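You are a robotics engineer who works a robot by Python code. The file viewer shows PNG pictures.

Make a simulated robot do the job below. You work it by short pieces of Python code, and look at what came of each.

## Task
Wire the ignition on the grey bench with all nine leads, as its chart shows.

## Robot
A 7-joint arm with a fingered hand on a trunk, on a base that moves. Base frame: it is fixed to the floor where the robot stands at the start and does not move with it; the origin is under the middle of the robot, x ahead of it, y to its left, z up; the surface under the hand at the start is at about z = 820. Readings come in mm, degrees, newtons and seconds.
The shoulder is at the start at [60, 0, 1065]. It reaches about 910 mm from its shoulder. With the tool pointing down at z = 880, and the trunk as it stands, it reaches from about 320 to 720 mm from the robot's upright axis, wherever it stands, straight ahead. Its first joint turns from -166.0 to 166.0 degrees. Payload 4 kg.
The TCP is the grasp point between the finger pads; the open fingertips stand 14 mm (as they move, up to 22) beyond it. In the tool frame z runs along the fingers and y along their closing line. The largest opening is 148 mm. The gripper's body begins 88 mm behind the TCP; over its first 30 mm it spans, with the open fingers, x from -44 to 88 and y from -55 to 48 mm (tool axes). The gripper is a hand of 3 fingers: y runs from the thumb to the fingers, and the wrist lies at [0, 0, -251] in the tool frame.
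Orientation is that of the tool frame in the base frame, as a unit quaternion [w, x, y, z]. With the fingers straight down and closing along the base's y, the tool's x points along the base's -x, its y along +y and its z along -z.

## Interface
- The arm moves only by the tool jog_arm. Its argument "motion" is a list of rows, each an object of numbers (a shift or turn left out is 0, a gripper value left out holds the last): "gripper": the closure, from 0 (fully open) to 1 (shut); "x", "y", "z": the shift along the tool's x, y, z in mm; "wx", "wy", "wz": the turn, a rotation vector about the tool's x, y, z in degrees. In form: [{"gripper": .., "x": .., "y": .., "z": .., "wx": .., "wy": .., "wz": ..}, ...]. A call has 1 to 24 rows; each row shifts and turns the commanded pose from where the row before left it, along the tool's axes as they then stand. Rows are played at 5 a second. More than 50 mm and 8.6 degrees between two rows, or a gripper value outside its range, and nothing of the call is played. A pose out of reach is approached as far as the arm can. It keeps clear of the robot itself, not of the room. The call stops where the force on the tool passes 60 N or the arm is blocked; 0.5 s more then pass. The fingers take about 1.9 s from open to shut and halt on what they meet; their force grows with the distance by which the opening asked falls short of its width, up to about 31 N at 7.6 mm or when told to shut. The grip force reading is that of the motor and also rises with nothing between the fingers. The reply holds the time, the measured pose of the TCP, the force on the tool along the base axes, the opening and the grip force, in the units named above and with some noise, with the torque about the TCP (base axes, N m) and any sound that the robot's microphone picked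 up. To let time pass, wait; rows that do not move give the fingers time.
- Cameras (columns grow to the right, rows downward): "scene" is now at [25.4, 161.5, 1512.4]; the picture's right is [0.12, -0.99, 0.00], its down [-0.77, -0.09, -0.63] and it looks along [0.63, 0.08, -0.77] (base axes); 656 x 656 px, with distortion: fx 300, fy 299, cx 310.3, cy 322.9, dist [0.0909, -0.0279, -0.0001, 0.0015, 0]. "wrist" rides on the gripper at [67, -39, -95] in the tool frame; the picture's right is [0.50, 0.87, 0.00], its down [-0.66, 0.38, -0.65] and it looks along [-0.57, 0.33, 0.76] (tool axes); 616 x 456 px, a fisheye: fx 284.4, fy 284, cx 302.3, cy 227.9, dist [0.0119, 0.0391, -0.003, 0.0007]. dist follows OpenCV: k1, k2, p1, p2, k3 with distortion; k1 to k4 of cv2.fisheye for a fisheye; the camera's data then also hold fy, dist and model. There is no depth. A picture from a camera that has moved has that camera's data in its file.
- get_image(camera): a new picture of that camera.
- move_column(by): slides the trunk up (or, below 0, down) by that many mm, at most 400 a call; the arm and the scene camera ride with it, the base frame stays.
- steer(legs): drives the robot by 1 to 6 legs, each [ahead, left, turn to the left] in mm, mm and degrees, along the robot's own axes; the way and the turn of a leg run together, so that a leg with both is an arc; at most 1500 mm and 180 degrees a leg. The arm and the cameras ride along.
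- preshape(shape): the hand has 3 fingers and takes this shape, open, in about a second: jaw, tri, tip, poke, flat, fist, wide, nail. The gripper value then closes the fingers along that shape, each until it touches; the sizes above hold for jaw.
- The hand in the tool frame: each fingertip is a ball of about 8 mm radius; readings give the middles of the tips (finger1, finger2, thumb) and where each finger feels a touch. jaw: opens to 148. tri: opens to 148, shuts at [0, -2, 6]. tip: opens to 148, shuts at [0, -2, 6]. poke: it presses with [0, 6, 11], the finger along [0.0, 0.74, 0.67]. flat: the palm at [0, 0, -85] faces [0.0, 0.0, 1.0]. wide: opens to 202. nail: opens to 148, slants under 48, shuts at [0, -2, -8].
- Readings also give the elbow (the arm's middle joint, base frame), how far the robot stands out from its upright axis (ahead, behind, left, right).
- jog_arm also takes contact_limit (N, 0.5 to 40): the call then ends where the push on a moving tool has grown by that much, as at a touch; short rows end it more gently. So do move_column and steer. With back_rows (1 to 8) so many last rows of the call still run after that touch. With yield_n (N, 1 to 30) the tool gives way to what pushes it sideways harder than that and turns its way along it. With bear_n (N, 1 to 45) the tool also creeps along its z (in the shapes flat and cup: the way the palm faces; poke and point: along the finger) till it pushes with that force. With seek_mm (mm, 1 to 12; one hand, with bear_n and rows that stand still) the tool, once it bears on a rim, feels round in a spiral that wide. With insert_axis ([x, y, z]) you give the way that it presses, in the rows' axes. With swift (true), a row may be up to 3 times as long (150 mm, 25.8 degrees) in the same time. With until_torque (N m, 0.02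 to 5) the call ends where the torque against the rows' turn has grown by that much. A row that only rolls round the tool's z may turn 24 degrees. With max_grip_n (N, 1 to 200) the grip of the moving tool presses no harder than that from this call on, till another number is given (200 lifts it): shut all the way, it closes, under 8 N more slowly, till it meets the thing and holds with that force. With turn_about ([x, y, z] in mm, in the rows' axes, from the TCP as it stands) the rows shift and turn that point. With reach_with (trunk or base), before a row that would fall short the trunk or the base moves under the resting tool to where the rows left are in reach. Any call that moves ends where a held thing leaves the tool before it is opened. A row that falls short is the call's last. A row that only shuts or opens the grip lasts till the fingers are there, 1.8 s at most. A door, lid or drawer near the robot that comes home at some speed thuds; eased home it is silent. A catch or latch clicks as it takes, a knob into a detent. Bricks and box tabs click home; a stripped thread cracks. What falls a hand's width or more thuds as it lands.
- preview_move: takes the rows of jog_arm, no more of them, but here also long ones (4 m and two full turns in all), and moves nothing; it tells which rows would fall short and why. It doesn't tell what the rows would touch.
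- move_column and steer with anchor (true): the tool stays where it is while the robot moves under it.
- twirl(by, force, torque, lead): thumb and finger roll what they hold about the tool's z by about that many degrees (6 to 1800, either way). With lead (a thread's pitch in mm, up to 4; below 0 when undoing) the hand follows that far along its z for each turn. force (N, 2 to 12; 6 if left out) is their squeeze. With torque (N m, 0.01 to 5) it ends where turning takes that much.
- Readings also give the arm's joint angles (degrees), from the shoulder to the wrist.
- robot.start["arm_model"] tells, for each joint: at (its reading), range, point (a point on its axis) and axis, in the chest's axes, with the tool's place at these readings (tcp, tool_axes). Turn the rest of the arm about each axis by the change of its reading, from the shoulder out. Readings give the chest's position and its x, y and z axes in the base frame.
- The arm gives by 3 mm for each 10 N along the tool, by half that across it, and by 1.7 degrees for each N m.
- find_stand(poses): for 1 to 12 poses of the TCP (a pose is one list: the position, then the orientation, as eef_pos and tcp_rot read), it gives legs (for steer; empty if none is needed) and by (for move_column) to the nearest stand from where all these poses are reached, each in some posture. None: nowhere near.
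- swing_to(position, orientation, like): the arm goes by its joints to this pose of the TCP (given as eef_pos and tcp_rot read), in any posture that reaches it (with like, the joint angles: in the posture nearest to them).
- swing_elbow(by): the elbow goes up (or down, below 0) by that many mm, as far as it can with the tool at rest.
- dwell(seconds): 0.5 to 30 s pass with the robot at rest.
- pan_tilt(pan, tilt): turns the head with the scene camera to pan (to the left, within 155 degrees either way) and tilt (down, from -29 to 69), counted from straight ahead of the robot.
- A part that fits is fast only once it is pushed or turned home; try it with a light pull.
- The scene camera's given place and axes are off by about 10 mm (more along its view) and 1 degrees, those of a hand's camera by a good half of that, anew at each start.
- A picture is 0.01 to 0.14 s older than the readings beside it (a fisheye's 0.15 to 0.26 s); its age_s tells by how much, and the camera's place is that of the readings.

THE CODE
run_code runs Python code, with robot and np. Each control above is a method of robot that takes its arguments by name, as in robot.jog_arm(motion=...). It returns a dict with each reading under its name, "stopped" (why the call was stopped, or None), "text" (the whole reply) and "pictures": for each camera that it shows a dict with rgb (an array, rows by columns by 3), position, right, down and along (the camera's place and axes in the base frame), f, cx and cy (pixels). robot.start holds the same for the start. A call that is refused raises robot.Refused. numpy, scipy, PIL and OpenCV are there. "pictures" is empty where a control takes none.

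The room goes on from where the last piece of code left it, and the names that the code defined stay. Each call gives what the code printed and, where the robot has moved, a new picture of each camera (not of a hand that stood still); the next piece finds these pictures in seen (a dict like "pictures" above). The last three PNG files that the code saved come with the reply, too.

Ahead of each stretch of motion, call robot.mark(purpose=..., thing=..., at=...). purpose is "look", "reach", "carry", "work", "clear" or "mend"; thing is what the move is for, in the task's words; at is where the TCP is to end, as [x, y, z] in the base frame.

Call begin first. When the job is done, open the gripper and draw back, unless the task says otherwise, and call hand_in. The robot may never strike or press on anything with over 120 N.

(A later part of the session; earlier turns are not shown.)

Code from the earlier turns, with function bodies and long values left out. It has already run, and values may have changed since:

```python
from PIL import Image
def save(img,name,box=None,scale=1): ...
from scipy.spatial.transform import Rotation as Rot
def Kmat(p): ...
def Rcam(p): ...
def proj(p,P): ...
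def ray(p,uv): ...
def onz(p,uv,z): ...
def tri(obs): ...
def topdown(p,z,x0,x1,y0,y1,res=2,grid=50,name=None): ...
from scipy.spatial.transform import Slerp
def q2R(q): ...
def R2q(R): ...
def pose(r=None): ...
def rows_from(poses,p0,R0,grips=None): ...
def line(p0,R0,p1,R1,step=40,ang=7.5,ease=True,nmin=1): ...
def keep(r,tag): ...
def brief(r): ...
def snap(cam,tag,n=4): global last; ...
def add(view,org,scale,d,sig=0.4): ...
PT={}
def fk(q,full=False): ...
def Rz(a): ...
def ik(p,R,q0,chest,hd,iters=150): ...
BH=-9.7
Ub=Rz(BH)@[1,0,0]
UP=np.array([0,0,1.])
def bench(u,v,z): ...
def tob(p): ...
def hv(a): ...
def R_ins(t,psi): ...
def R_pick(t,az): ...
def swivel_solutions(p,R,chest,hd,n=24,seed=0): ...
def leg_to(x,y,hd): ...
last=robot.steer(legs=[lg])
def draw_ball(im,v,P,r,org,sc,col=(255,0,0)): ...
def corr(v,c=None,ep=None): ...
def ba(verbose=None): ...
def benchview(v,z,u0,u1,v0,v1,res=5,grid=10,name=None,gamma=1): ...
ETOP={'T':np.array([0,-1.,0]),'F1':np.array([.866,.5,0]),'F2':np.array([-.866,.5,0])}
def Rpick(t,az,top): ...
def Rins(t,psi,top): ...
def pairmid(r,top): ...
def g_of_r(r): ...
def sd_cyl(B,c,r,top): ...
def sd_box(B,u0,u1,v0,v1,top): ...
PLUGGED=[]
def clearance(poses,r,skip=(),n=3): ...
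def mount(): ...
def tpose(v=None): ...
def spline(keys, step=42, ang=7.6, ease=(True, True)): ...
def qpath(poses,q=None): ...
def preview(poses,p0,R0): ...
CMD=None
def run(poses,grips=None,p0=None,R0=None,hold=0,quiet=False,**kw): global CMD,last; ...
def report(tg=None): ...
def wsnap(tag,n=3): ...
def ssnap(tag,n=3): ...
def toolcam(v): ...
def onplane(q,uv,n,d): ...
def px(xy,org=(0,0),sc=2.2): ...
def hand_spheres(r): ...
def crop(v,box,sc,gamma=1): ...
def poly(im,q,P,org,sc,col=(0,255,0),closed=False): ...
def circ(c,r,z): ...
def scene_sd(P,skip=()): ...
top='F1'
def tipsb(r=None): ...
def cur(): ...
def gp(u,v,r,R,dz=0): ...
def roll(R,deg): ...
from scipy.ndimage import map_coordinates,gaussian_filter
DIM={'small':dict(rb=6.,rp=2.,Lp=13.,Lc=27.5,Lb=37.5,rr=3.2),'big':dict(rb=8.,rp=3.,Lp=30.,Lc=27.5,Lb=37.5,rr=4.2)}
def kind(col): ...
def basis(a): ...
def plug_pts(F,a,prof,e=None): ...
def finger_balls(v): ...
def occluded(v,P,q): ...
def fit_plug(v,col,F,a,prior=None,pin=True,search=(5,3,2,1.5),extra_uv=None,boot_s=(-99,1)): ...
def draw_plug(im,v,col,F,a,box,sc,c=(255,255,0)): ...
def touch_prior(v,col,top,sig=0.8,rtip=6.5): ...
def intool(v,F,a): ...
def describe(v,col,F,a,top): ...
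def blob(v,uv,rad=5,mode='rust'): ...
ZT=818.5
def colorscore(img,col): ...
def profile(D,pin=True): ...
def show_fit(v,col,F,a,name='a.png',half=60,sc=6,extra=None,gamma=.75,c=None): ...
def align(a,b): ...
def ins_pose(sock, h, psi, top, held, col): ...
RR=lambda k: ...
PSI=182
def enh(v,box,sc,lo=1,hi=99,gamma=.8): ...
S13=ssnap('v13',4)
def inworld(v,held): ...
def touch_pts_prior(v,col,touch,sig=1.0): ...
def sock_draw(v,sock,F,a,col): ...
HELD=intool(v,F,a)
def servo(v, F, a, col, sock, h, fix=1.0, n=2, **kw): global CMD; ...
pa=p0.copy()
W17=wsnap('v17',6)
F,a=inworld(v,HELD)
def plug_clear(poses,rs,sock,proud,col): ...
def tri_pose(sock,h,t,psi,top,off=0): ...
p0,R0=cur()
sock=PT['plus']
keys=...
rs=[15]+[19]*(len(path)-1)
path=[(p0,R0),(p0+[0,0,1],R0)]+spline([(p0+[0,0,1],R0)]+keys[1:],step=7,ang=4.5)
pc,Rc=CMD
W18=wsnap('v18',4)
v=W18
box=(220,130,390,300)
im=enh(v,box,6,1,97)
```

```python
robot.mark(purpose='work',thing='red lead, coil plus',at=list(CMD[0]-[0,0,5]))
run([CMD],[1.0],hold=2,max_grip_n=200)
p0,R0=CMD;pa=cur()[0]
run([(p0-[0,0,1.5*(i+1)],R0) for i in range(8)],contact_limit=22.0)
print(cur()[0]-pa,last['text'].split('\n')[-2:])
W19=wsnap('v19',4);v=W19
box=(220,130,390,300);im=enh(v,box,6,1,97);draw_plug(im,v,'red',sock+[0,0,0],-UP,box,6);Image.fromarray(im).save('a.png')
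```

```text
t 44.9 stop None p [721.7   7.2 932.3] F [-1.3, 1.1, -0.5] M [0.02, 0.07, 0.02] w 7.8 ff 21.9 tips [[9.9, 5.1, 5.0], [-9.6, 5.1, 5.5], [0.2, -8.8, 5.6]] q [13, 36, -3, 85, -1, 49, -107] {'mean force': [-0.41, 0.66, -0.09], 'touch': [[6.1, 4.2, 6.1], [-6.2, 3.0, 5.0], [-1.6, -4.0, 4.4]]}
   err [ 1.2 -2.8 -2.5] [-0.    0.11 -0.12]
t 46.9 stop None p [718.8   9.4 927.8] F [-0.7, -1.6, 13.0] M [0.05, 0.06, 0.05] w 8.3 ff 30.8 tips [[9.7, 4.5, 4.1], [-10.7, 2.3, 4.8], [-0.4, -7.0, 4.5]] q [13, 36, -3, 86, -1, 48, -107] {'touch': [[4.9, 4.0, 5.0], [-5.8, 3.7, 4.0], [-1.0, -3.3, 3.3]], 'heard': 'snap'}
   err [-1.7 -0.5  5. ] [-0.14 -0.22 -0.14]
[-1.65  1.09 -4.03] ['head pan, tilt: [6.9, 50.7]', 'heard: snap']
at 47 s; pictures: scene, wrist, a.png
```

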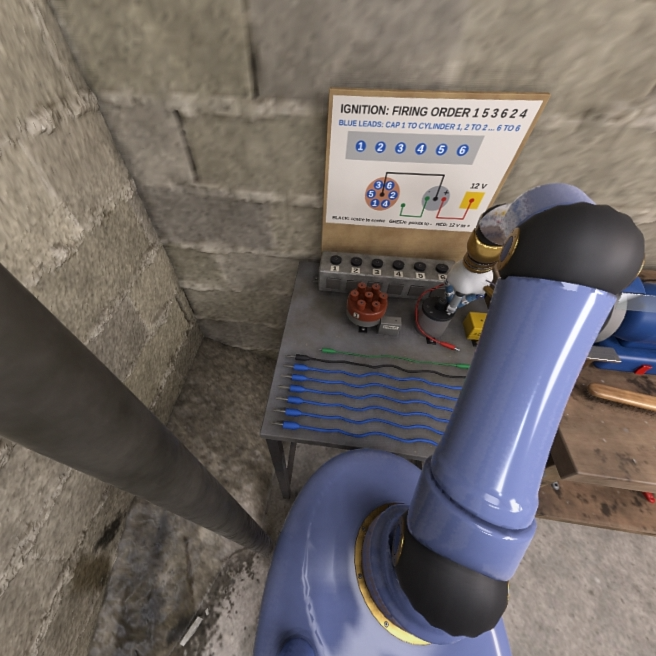

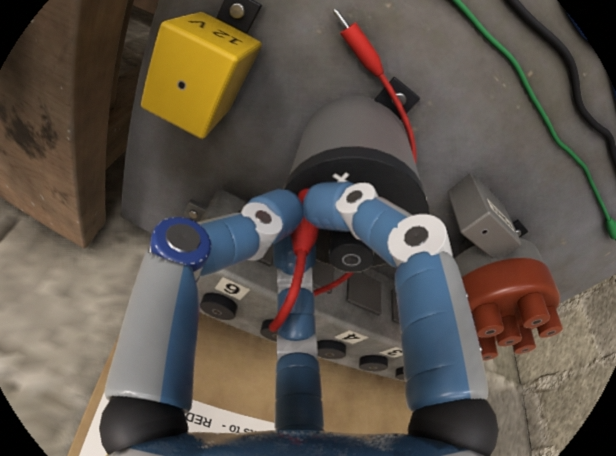

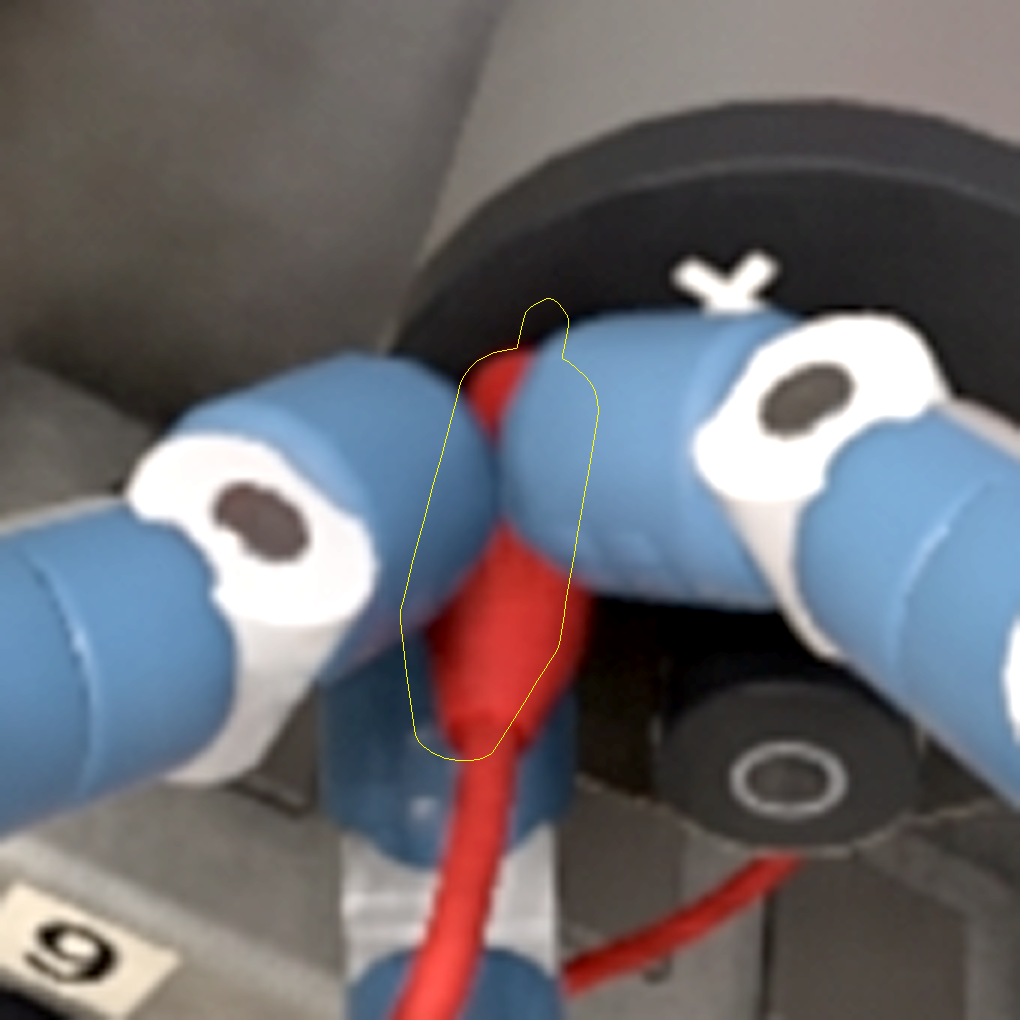

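```python
p0,R0=CMD
run([(p0+[0,0,3],R0),(p0+[0,0,6],R0)],hold=2)
PLUGGED.append('plus')
add(W18,(220,130),6,{'coil':(807,718)},0.4)
def dark_center(v,uv,rad=4,sign=-1):
    f=gaussian_filter(v['rgb'].astype(np.float32).sum(2),.7)*sign;uv=np.array(uv,float)
    for it in range(3):
        x0,y0=np.round(uv).astype(int);w=f[y0-rad:y0+rad+1,x0-rad:x0+rad+1];w=np.maximum(w-(np.median(w)+w.max())/2,0)
        yy,xx=np.mgrid[y0-rad:y0+rad+1,x0-rad:x0+rad+1];uv=np.array([(w*xx).sum(),(w*yy).sum()])/w.sum()
    return uv
add(W18,(0,0),1,{'v12':dark_center(W18,(187,81)),'pts':dark_center(W18,(484,226),3)},0.4)
def flat_prior(col,sz=.4): return lambda F,a:np.array([a[2]/0.03,(F[2]-ZT-DIM[kind(col)]['rb'])/sz])
for vv in (W17,W18):
    F,a,info=fit_plug(vv,'red',onz(corr(vv),{id(W17):(484,42),id(W18):(350,27)}[id(vv)],ZT+6),hv(BH-110),flat_prior('red'));print(info,tob(F),np.degrees(np.arctan2(a[1],a[0]))-BH,a[2])
im=show_fit(W18,'red',F,a,name=None,half=70,sc=5)
im2=benchview(S13,ZT+6,190,400,-290,-30,700/210,20)
Image.fromarray(np.hstack([im,im2[:700]])).save('a.png')
```

```text
t 47.7 stop None p [719.1   7.4 928.1] F [-3.1, -0.1, 0.4] M [0.03, 0.08, 0.03] w 8.2 ff 30.6 tips [[9.7, 4.5, 4.1], [-10.2, 1.9, 4.8], [-0.4, -7.0, 4.5]] q [13, 36, -3, 85, -1, 49, -107] {'mean force': [-2.7, -0.08, 0.16], 'touch': [[5.9, 4.9, 5.8], [-5.9, 2.8, 3.9], [-1.2, -3.3, 3.5]]}
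   err [-1.3 -2.5 -0.7] [-0.07  0.19 -0.01]
(77, 0.42) [ 287.4  -169.79  824.38] -110.46420951686449 0.05543976577589541
(65, 0.55) [ 286.61 -169.5   824.46] -110.32255494979256 0.013408057029041857
box (np.int64(288), np.int64(0), np.int64(428), np.int64(140)) sc 5
at 48 s; pictures: scene, wrist, a.png
```

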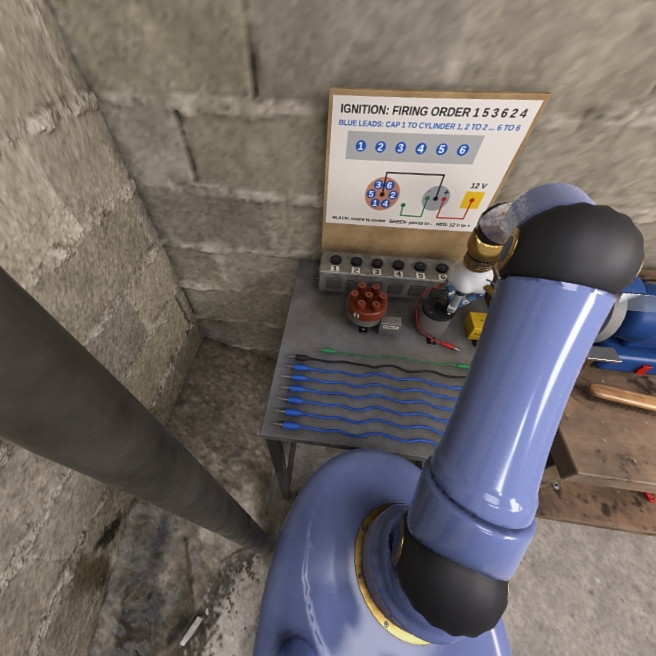

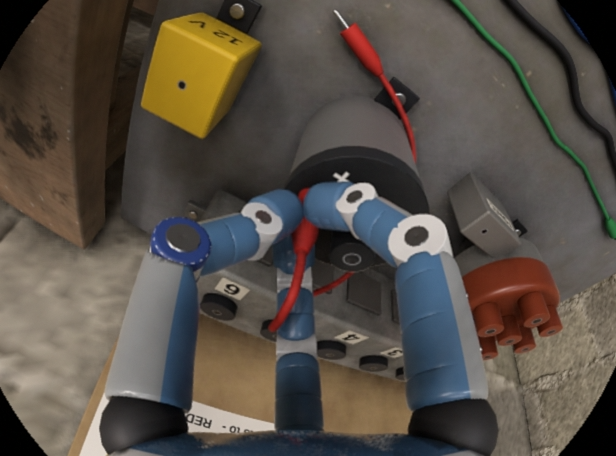

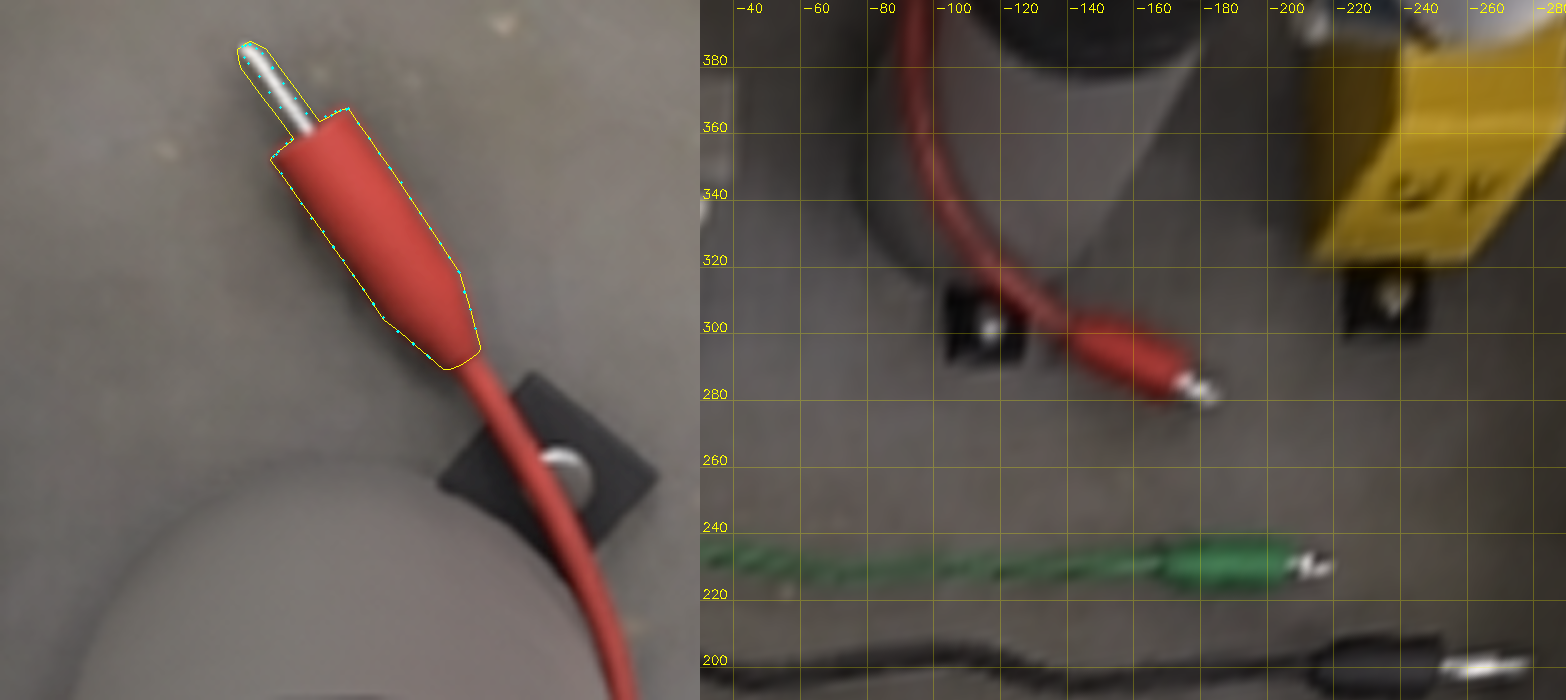

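```python
p0,R0=CMD
run([(p0+[0,0,1.6],R0)],hold=2)
Fr,ar=F.copy(),a.copy()
def R_tri3(azF2,tilt):
    # upright hand, finger2 toward bench azimuth azF2, wrist leaning the opposite way by tilt
    R=Rins(90,BH+azF2+120,'F1');n=hv(BH+azF2);return Rot.from_rotvec(np.cross(n,UP)*np.radians(tilt)).as_matrix()@R
def flat_pose(Pc,R,r,dz,rb=11.):
    # fingertips' line over plug point Pc; lowest tip dz over touching
    tips=[e*r+[0,0,6] for e in ETOP.values()];c=(tips[2]+(tips[0]+tips[1])/2)/2
    p=Pc-R@c;p[2]=ZT+rb+dz-min((R@t)[2] for t in tips);return p
for tilt in (0,4,8):
    R3=R_tri3(-20,tilt);p3=flat_pose(Fr-17*ar,R3,22,0)
    print(tilt,[tob(p3+R3@(e*22+[0,0,6])).round(1) for e in ETOP.values()],clearance([(p3,R3)],22,skip=('table',)))
    R3=R_tri3(-32,tilt);p3=flat_pose(Fr-16*ar,R3,22,0);print('   ',clearance([(p3,R3)],22,skip=('table',)))
for u,vv,az in ((258,-140,-85),(255,-150,-88),(255,-120,-88),(258,-105,-90)):
    Rg=Rpick(42,BH+az,'T');pg=bench(u,vv,ZT+11)-Rg@pairmid(18,'T');print(u,vv,az,clearance([(pg,Rg)],18,skip=('table',)))
```

```text
t 48.4 stop None p [719.3   7.4 928.3] F [-2.0, 0.2, -0.3] M [0.07, 0.06, 0.03] w 8.5 ff 30.9 tips [[9.7, 4.5, 4.1], [-10.2, 1.9, 4.8], [-0.4, -7.0, 4.5]] q [13, 36, -3, 85, -1, 49, -107] {'mean force': [-2.52, 0.6, -0.21], 'touch': [[5.4, 5.0, 6.6], [-6.3, 3.2, 3.6], [-0.4, -2.4, 3.3]]}
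   err [-1.1 -2.5 -2.1] [-0.05  0.26 -0.01]
0 [array([ 270.5, -165.8,  829.5]), array([ 283.5, -130. ,  829.5]), array([ 308. , -159.2,  829.5])] [('coilb', (2.3, 0, 20)), ('plplus', (13.4, 0, 20)), ('twcoil', (22.9, 0, 24))]
    [('coilb', (11.7, 0, 24)), ('plplus', (15.3, 0, 24)), ('v12b', (22.1, 0, 20))]
4 [array([ 270.5, -165.8,  829.5]), array([ 283.6, -130. ,  829.5]), array([ 308. , -159.2,  831.8])] [('coilb', (2.5, 0, 20)), ('plplus', (14.7, 0, 20)), ('twcoil', (28.7, 0, 24))]
    [('coilb', (12.2, 0, 20)), ('plplus', (22.2, 0, 24)), ('v12b', (25.3, 0, 20))]
8 [array([ 270.6, -165.9,  829.5]), array([ 283.7, -130.1,  829.5]), array([ 307.9, -159.2,  834.1])] [('coilb', (2.9, 0, 20)), ('plplus', (16.5, 0, 20)), ('twcoil', (34.8, 0, 24))]
    [('coilb', (11.8, 0, 20)), ('plplus', (24.7, 0, 20)), ('v12b', (28.9, 0, 20))]
258 -140 -85 [('coilb', (8.2, 0, 20)), ('ptsb', (38.3, 0, 23)), ('twcoil', (40.2, 0, 20))]
255 -150 -88 [('coilb', (5.0, 0, 20)), ('twcoil', (37.0, 0, 20)), ('ptsb', (46.7, 0, 24))]
255 -120 -88 [('coilb', (17.5, 0, 20)), ('ptsb', (25.6, 0, 23)), ('twcoil', (49.5, 0, 20))]
258 -105 -90 [('ptsb', (13.4, 0, 22)), ('coilb', (23.0, 0, 20)), ('twc4', (40.5, 0, 25))]
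at 48 s; pictures: scene, wrist
```

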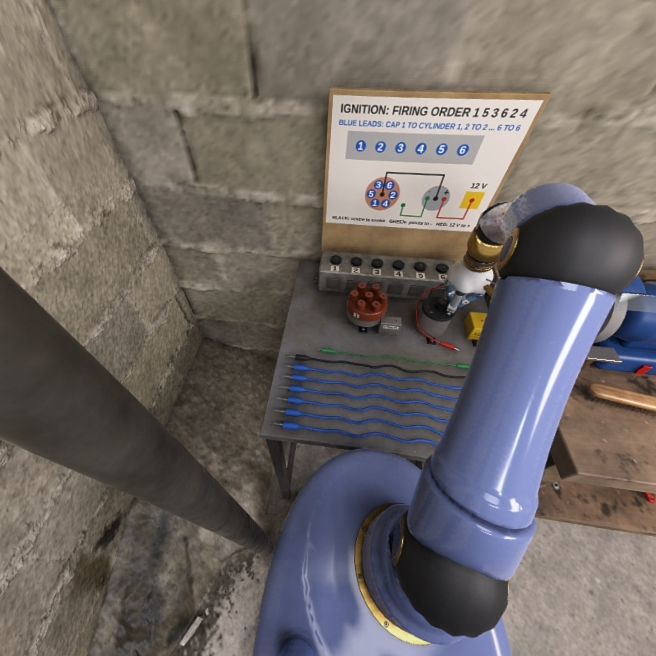

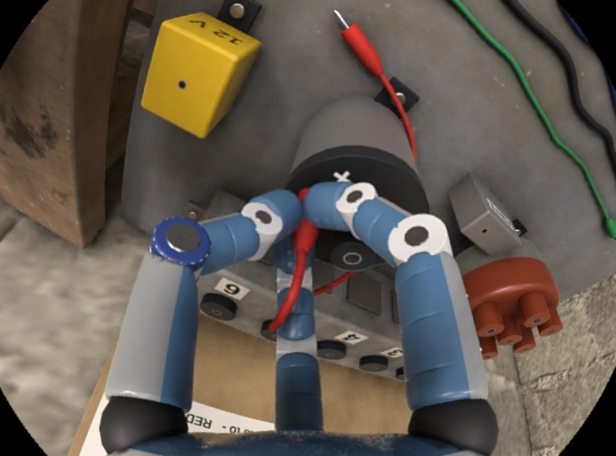

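```python
p0,R0=CMD;pa=cur()[0]
run([(p0+[0,0,1.0*(i+1)],R0) for i in range(4)],contact_limit=3.0,hold=0)
print(cur()[0]-pa)
W20=wsnap('v20',3);Image.fromarray(np.hstack([crop(W19,(250,150,390,290),4),crop(W20,(250,150,390,290),4)])).save('a.png')
```

```text
t 49.9 stop stopped in row 4: the force on the tool changed by as much as was asked; the commanded pose now lies on the row's line, as far along as the tool got p [719.2   7.9 930.3] F [-1.4, 0.6, 0.0] M [0.01, 0.04, 0.0] w 8.5 ff 31.0 tips [[9.7, 4.5, 4.1], [-10.2, 1.9, 4.8], [-0.4, -7.0, 4.5]] q [13, 36, -3, 85, -1, 49, -107] {'touch': [[5.8, 4.4, 5.9], [-5.9, 3.6, 4.1], [-1.6, -2.5, 3.0]], 'stopped in row 4': "the force on the tool changed by as much as was asked; the commanded pose now lies on the row's line, as far along as the tool got"}
   err [-1.3 -2.1 -4.1] [0.08 0.29 0.09]
[0.26 0.26 1.4 ]
at 50 s; pictures: scene, wrist, a.png
```

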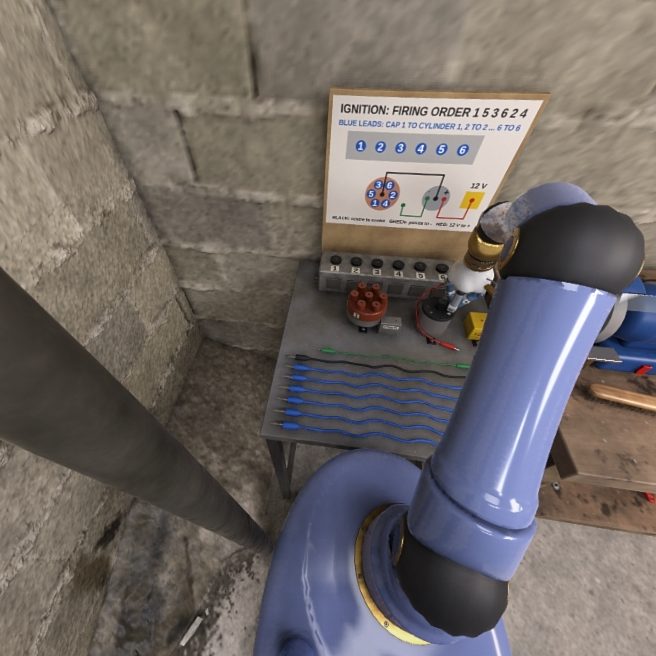

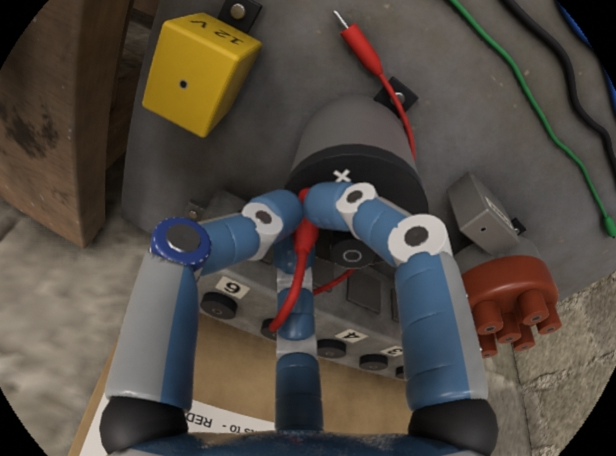

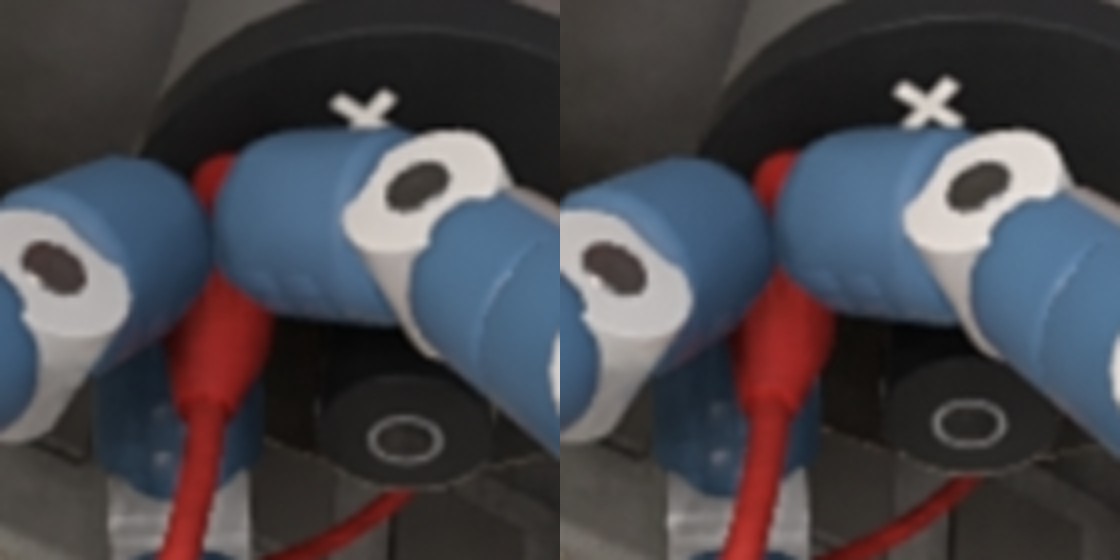

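```python
p0,R0=cur();pa=p0.copy()
run([(p0-[0,0,1.5*(i+1)],R0) for i in range(5)],None,p0,R0,contact_limit=8.0)
print(cur()[0]-pa)
p0,R0=cur()
R3=R_tri3(-27,0);p3=flat_pose(Fr-16.5*ar,R3,22,0)
robot.mark(purpose='clear',thing='red lead, coil plus',at=list(p0+[0,0,70]))
run([(p0,R0),(p0,R0)],[g_of_r(20)]*2,p0,R0,quiet=True)
sl=Slerp([0,1],Rot.from_matrix([R0,R3]))
path=spline([(p0,R0),(p0+[0,0,28],R0),(p0+[0,0,66]-12*Ub,RR(.1)),(bench(282,-158,975),RR(.6)),(p3+[0,0,70]-8*Ub,RR(.97)),(p3+[0,0,14],R3)],step=26,ang=7)
print(len(path),clearance(path[3:],22),qpath(path)[-1].round())
robot.mark(purpose='reach',thing='red lead, right plug',at=list(p3))
run(path,[None]*4+[g_of_r(22)]*(len(path)-4))
W21=wsnap('v21',3);v=W21
F,a,info=fit_plug(v,'red',Fr,ar,flat_prior('red'));print(info,tob(F),np.degrees(np.arctan2(a[1],a[0]))-BH,tipsb());show_fit(v,'red',F,a,half=90,sc=5);
```

```text
t 51.3 stop stopped in row 5: the force on the tool changed by as much as was asked; the commanded pose now lies on the row's line, as far along as the tool got p [719.3   7.8 928.7] F [-0.8, 0.7, 0.9] M [0.07, 0.05, 0.04] w 8.3 ff 31.0 tips [[9.7, 4.5, 4.1], [-10.2, 1.9, 4.8], [0.4, -6.0, 2.5]] q [13, 36, -3, 85, -1, 49, -107] {'touch': [[5.1, 5.5, 5.1], [-6.2, 2.9, 4.1], [-0.8, -1.7, 3.0]], 'stopped in row 5': "the force on the tool changed by as much as was asked; the commanded pose now lies on the row's line, as far along as the tool got"}
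   err [-0.7 -0.5  6.3] [-0.02 -0.15 -0.09]
[-0.7  -0.14 -1.01]
14 [('coilb', (8.4, 10, 20)), ('table', (17.0, 10, 0)), ('plplus', (19.3, 10, 20))] [ 10.  41. -13.  94.  11.  47. -60.   0.]
t 56.0 stop None p [655.3  11.5 849.9] F [-0.2, 0.9, -0.4] M [0.02, -0.03, -0.03] w 26.7 ff 0.1 tips [[18.3, 11.0, 5.7], [-18.8, 10.5, 6.1], [-0.4, -22.1, 5.8]] q [11, 40, -11, 94, 10, 46, -60] {}
   err [ 2.  -1.3  0.4] [-0.17 -0.35  0.19]
(20, 0.44) [ 283.24 -166.41  824.34] -117.26833419478784 [array([ 288.8, -131.2,  844.2]), array([ 308.7, -162.5,  844. ]), array([ 271.4, -165. ,  844.1])]
box (np.int64(202), np.int64(104), np.int64(382), np.int64(284)) sc 5
at 56 s; pictures: scene, wrist, a.png
```

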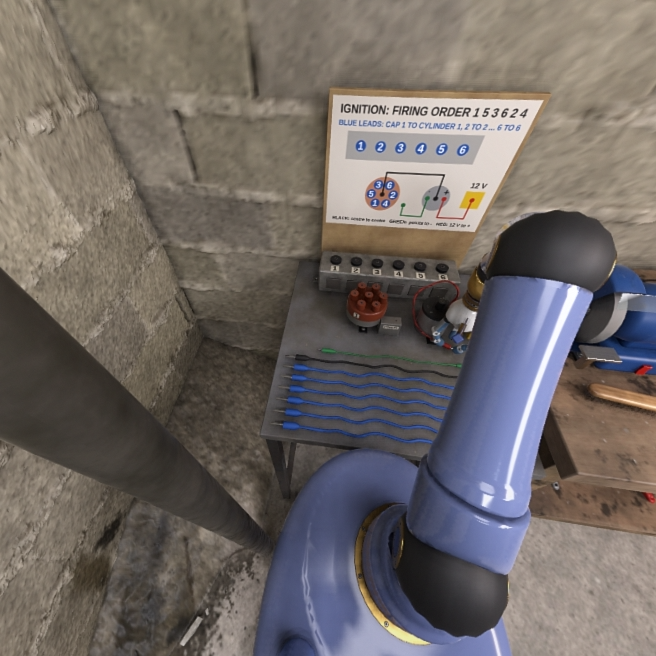

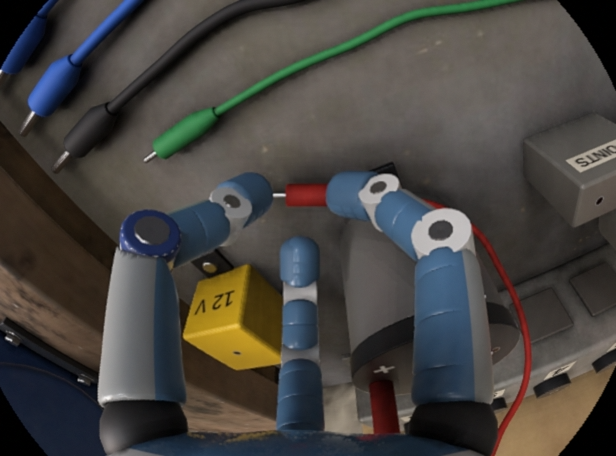

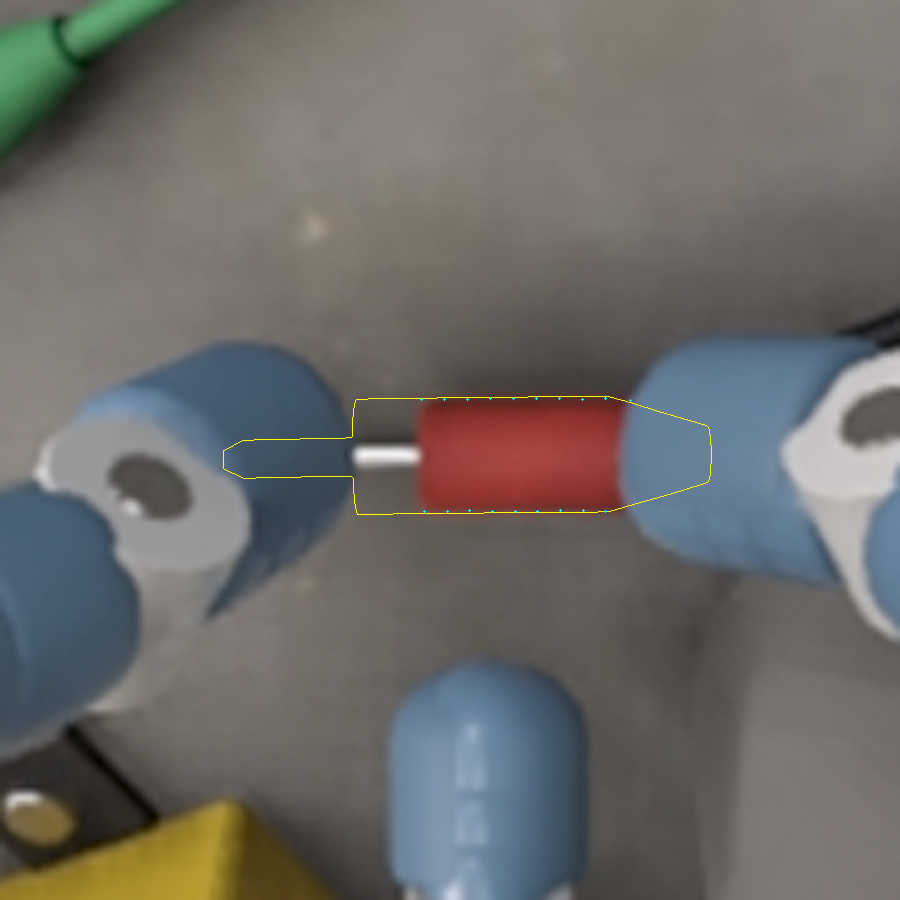

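```python
def locate(v,col,F0,az0,rng=(14,8,16),z=None,fine=True):
    q=corr(v);D=DIM[kind(col)];cs=gaussian_filter(colorscore(v['rgb'],col),0.8);z=ZT+D['rb'] if z is None else z
    rb=D['rb'];ins=[(s_,w) for s_ in np.linspace(-2,-D['Lc'],9) for w in (-.65*rb,0,.65*rb)]+[(-D['Lc']-4,0),(-D['Lc']-8,0)]
    out=[(s_,w) for s_ in np.linspace(-1,-D['Lc'],8) for w in (-rb-2.5,rb+2.5)]+[(s_,w) for s_ in (3,5) for w in np.linspace(-rb,rb,7)]+[(s_,w) for s_ in (-D['Lb']+1,-D['Lb']-3) for w in (-rb,rb)]
    L=np.array(ins+out);isin=np.arange(len(L))<len(ins);best=None
    a0=hv(BH+az0);n0=np.cross(UP,a0);C0=np.r_[F0[:2],z]-15*a0;cands=[];P=[]
    for da in np.arange(-rng[2],rng[2]+.1,4):
        a=hv(BH+az0+da);n=np.cross(UP,a)
        for ds in np.arange(-rng[0],rng[0]+.1,1.5):
            for dn in np.arange(-rng[1],rng[1]+.1,1.5):
                F=C0+ds*a0+dn*n0+15*a;cands.append((F,a));P.append(F+L[:,:1]*a+L[:,1:]*n)
    P=np.array(P);uv=proj(q,P);val=map_coordinates(cs,uv.reshape(-1,2)[:,::-1].T,order=1,mode='nearest').reshape(P.shape[:2])
    vis=~occluded(v,P.reshape(-1,3),q).reshape(P.shape[:2]) if v['cam']=='wrist' else np.ones(P.shape[:2],bool)
    thr={'red':45,'green':35,'blue':28,'black':-75}[col];sg=np.tanh((val-thr)/15)*vis
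    sc=(sg*np.where(isin,1,-1)).sum(1)/np.maximum(vis.sum(1),20);j=sc.argmax();F,a=cands[j];info=None
    if fine: F,a,info=fit_plug(v,col,F,a,flat_prior(col) if z==ZT+rb else (lambda F,a:np.array([a[2]/0.1,(F[2]-z)/1.])),search=(3,2,1.5))
    az=(np.degrees(np.arctan2(a[1],a[0]))-BH+180)%360-180
    print('locate',col,'score',round(sc[j],2),info,'F',tob(F).round(1),'az',round(az,1),'pitch',np.degrees(np.arcsin(a[2])).round(1));return F,a,az
Fr,ar,az=locate(W21,'red',F,-117)
def rel(v,keys):
    # poses given in the frame of view v's own reading -> run from there
    return keys,v['tcp'],v['R']
R3=R_tri3(az+90,0);p3=flat_pose(Fr-17.5*ar,R3,22,0);print(clearance([(p3,R3)],22,skip=('table',)))
p0,R0=W21['tcp'],W21['R']
run([(p3+[0,0,11],R3),(p3+[0,0,6],R3),(p3+[0,0,3],R3)],None,p0,R0,quiet=True)
p0,R0=CMD
run([(p0-[0,0,1.5*(i+1)],R0) for i in range(7)],contact_limit=4.0);print(tipsb())
```

```text
locate red score 0.98 (32, 0.47) F [ 286.4 -160.3  824.3] az -116.3 pitch -0.1
[('coilb', (-1.6, 0, 20)), ('plplus', (10.3, 0, 20)), ('twcoil', (17.4, 0, 24))]
t 58.6 stop stopped in row 4: the force on the tool changed by as much as was asked; the commanded pose now lies on the row's line, as far along as the tool got p [655.6  23.  835. ] F [-0.8, 0.6, 0.5] M [0.01, -0.01, 0.02] w 27.0 ff 0.0 tips [[18.3, 11.0, 5.7], [-18.8, 10.5, 6.1], [-0.4, -22.1, 5.8]] q [10, 42, -11, 95, 10, 45, -59] {'touch': [[17.1, 13.4, 14.3], None, [0.5, -24.0, 15.6]], 'stopped in row 4': "the force on the tool changed by as much as was asked; the commanded pose now lies on the row's line, as far along as the tool got"}
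   err [-1.   1.3  7. ] [-0.15  0.13 -0.05]
[array([ 287. , -119.8,  829.3]), array([ 307.2, -150.9,  828.9]), array([ 269.8, -153.7,  829.3])]
at 59 s; pictures: scene, wrist
```

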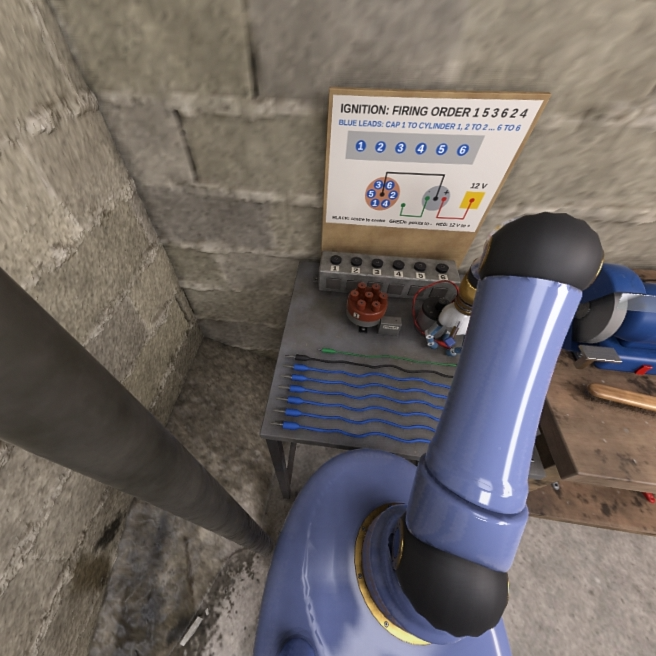

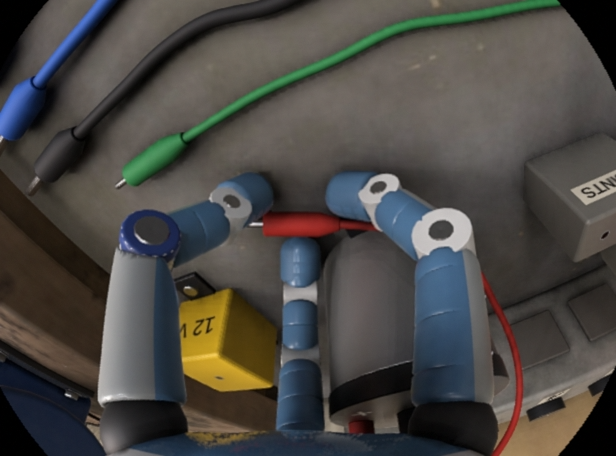

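```python
p0,R0=cur()
run([(p0-[0,0,1.0],R0)],[g_of_r(13)],p0,R0,hold=3,max_grip_n=6);print(tipsb())
p0,R0=CMD
C0=Fr-20*ar;C1=bench(255,-121,C0[2]);A=Rz(34)
robot.mark(purpose='carry',thing='red lead, right plug',at=list(C1+A@(p0-C0)))
def mv(k,dz): 
    Ak=Rz(34*k);return (C0+(C1-C0)*k+Ak@(p0-C0)+[0,0,dz],Ak@R0)
path=spline([mv(0,0),(mv(0,3)[0]-3*Ub,R0),(mv(.35,4)[0]-6*Ub,mv(.35,4)[1]),mv(1,2.5)],step=10,ang=7);print(clearance(path,15,skip=('table',)))
run(path);print(tipsb())
W22=wsnap('v22',3);v=W22
F,a,az=locate(v,'red',C1+20*(A@ar),-82);show_fit(v,'red',F,a,half=90,sc=5);
```

```text
t 59.7 stop None p [655.9  22.7 834.9] F [0.5, -0.5, 1.7] M [-0.02, 0.02, 0.0] w 14.8 ff 6.1 tips [[11.7, 6.3, 5.0], [-13.3, 8.3, 5.0], [-0.5, -12.8, 4.5]] q [10, 42, -11, 94, 10, 44, -59] {'mean force': [0.16, -0.62, 2.56], 'touch': [[6.7, 7.5, 4.4], [-8.5, 4.5, 8.0], [-5.0, -9.5, 6.1]]}
   err [ 0.5 -0.6  0.8] [-0.06 -0.01 -0.07]
[array([ 287.1, -128.1,  829.9]), array([ 302.6, -147.8,  829.9]), array([ 278. , -148.8,  830.5])]
[('coilb', (-3.9, 2, 20)), ('plplus', (13.4, 0, 20)), ('twcoil', (21.4, 0, 24))]
t 61.6 stop None p [619.6  47.5 836.1] F [0.7, -0.6, -0.8] M [0.0, 0.0, -0.03] w 15.4 ff 6.1 tips [[11.6, 6.6, 3.5], [-13.8, 7.8, 5.0], [-0.5, -12.8, 4.5]] q [15, 36, -2, 105, 2, 39, -86] {'touch': [[6.1, 7.2, 5.4], [-9.5, 4.7, 5.0], [-4.9, -9.9, 5.4]]}
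   err [ 0.7  0.8 -0.5] [ 0.18  0.02 -0.16]
[array([ 240.2, -112.4,  832.6]), array([ 264.1, -121.1,  831.1]), array([ 244. , -135. ,  831.6])]
locate red score 0.63 (3, None) F [ 260.2 -139.6  824.5] az -70.0 pitch 0.0
box (np.int64(195), np.int64(132), np.int64(375), np.int64(312)) sc 5
at 62 s; pictures: scene, wrist, a.png
```

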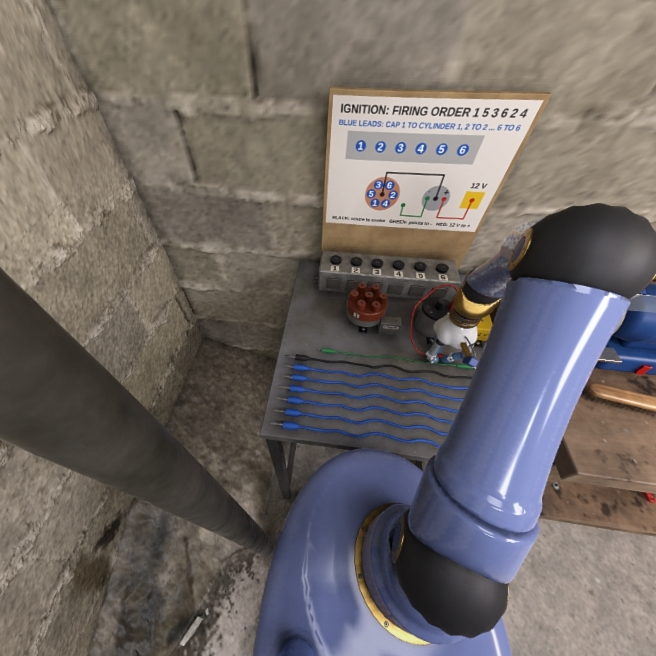

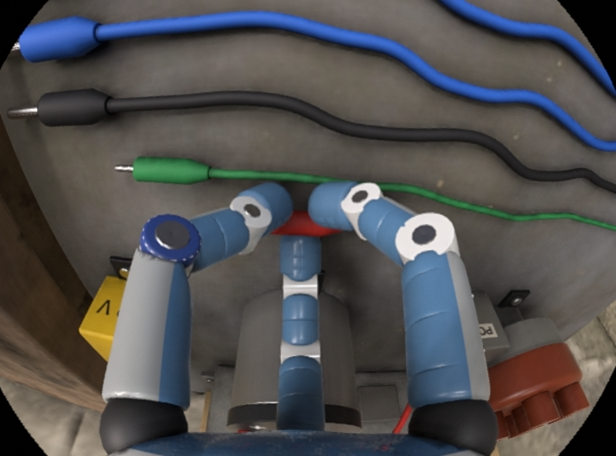

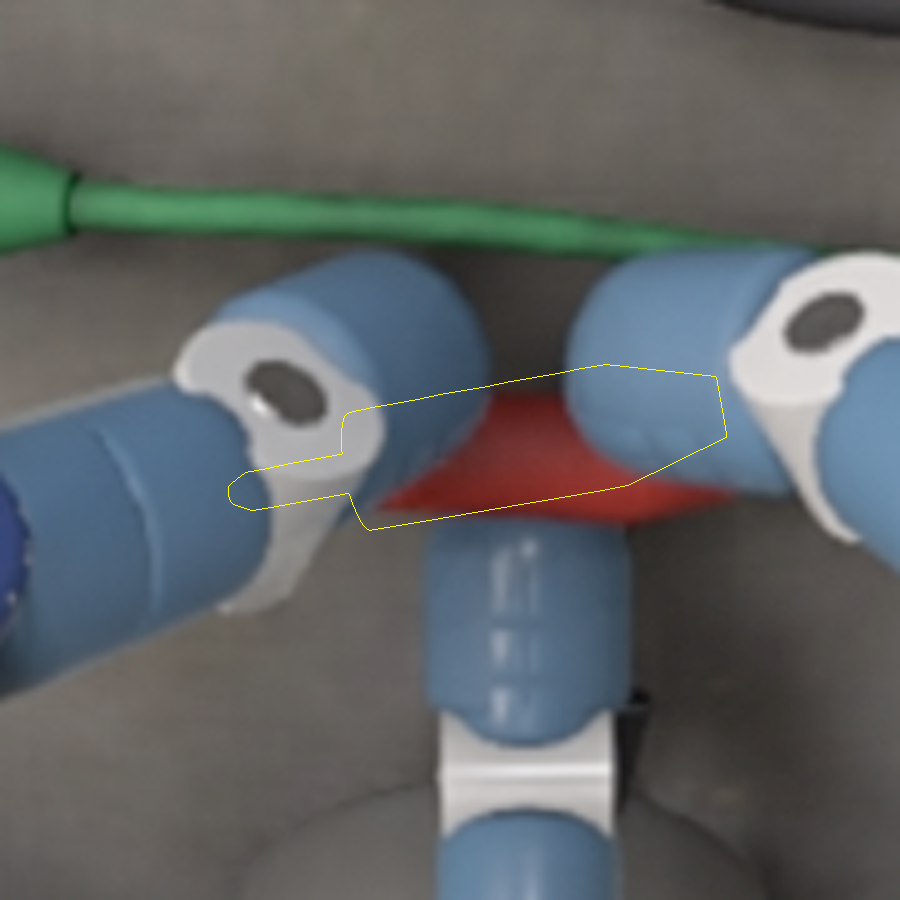

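```python
top='T';p0,R0=cur();r=19
def gp(P,r,R,dz=0,top=None,rb=10.5):
    top=globals()['top'] if top is None else top
    return np.r_[P[:2],ZT+rb+dz]-R@pairmid(r,top)
C=bench(253.5,-117.5,0)
keys=[(p0-[0,0,1.5],R0)]+[(gp(C+du*Ub,r,Rpick(t,BH+az,top),dz),Rpick(t,BH+az,top)) for t,az,dz,du in ((12,-106,7,-1),(26,-95,7,0),(42,-85,4,0))]
path=[keys[0],keys[0]]+spline(keys,step=10,ang=7.5);print(len(path),clearance(path,r,skip=('table',)),clearance(path[-1:],r,skip=('table',)),qpath(path)[-1].round())
robot.mark(purpose='reach',thing='red lead, right plug',at=list(keys[-1][0]-[0,0,4]))
run(path,[None]+[g_of_r(r+1)]*(len(path)-1),p0,R0);print(tipsb())
W23=wsnap('v23',3);v=W23
F,a,az=locate(v,'red',C+23*hv(BH-85),-85);show_fit(v,'red',F,a,half=90,sc=5);
```

```text
10 [('coilb', (-0.1, 3, 20)), ('ptsb', (27.8, 9, 22)), ('twcoil', (31.9, 3, 20))] [('coilb', (23.2, 0, 20)), ('ptsb', (27.8, 0, 22)), ('twcoil', (55.2, 0, 20))] [-28.  44. -29. 112. -40.  36. -54.   0.]
t 65.1 stop None p [625.3  48.9 843.6] F [0.4, -0.1, 2.7] M [-0.02, -0.04, 0.0] w 23.6 ff 0.1 tips [[16.4, 9.7, 5.9], [-17.4, 9.4, 6.0], [-0.3, -19.6, 5.8]] q [-29, 44, -30, 112, -39, 35, -55] {'touch': [None, [-13.0, 13.9, 6.6], None]}
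   err [ 0.  -0.2 -0.2] [-0.02 -0.38 -0.07]
[array([ 237.3, -118.9,  832.6]), array([ 271. , -116.2,  832.9]), array([ 255.6, -139.1,  852.4])]
locate red score 0.71 (15, 0.84) F [ 251.1 -129.9  824.5] az -45.4 pitch 0.6
box (np.int64(244), np.int64(111), np.int64(424), np.int64(291)) sc 5
at 65 s; pictures: scene, wrist, a.png
```

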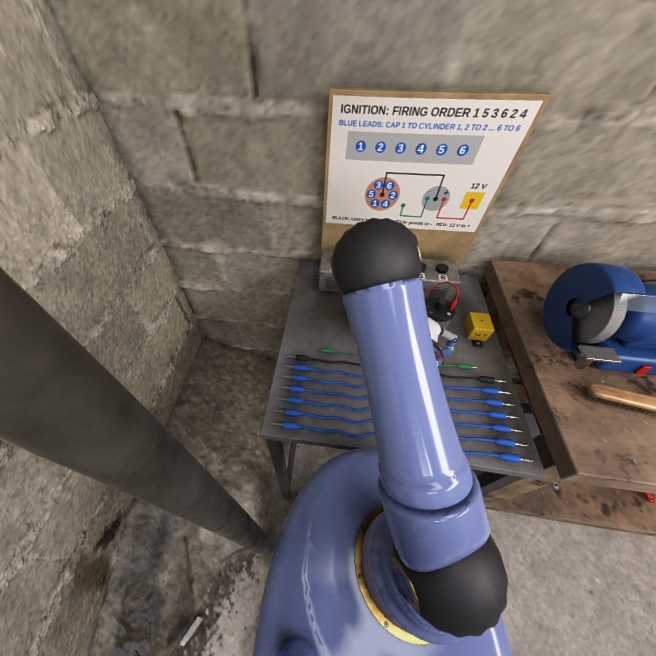

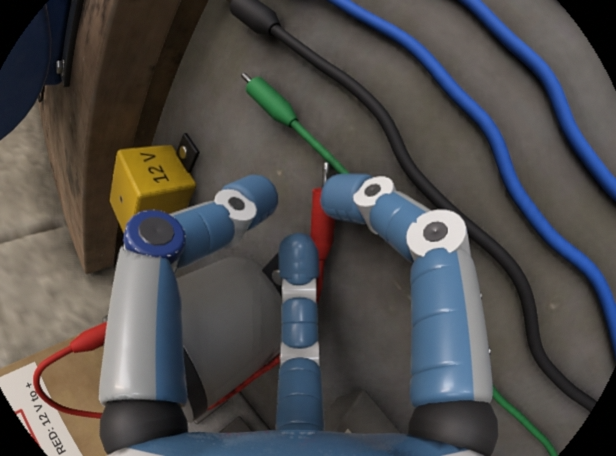

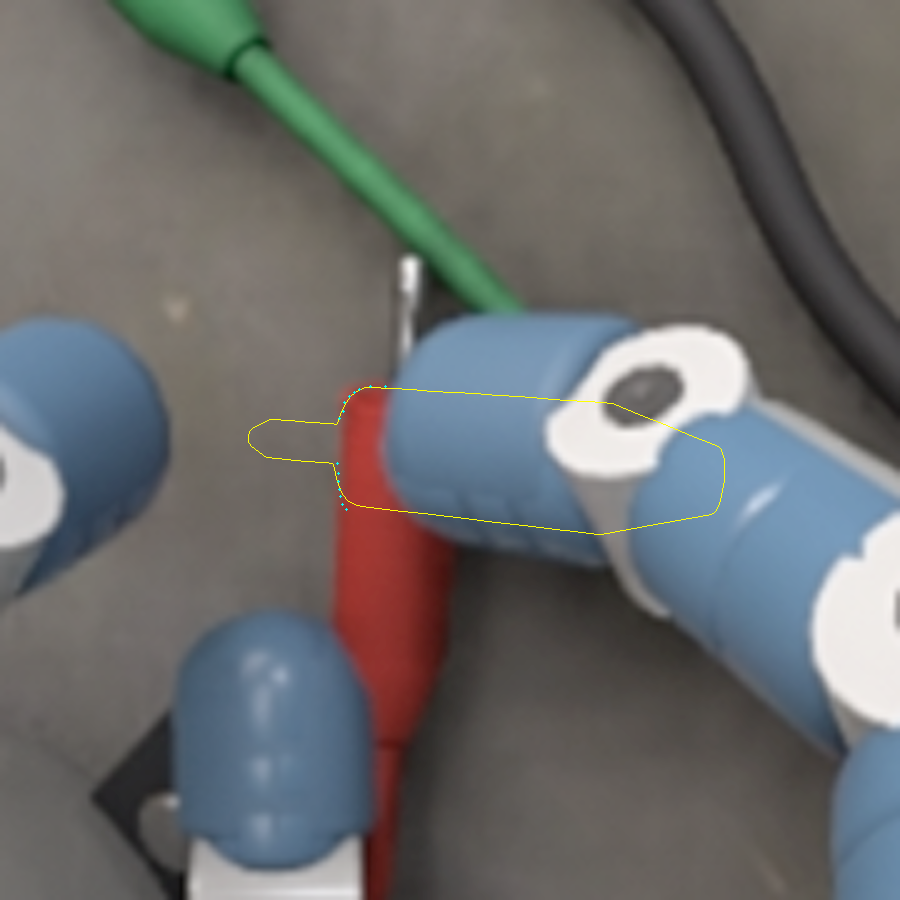

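```python
def from_px(v,col,tip,rear,z=None):
    z=ZT+DIM[kind(col)]['rb'] if z is None else z
    q=corr(v);T=onz(q,tip,z);Rr=onz(q,rear,z);a=(T-Rr)/np.linalg.norm(T-Rr);print('len',np.linalg.norm(T-Rr).round(1));return T-DIM[kind(col)]['Lp']*a,np.degrees(np.arctan2(a[1],a[0]))-BH
F,az=from_px(W23,'red',(326,162),(320,260));F,a,az=locate(W23,'red',F,az,(4,3,4))
benchview(W23,ZT+6,200,400,-220,0,4,20,name='a.png');save(W23['rgb'],'b.png',(0,130,420,456),3)
```

```text
len 51.3
locate red score 0.99 (49, 0.53) F [ 244.  -129.8  824.5] az -142.4 pitch 0.7
at 65 s; pictures: a.png, b.png
```

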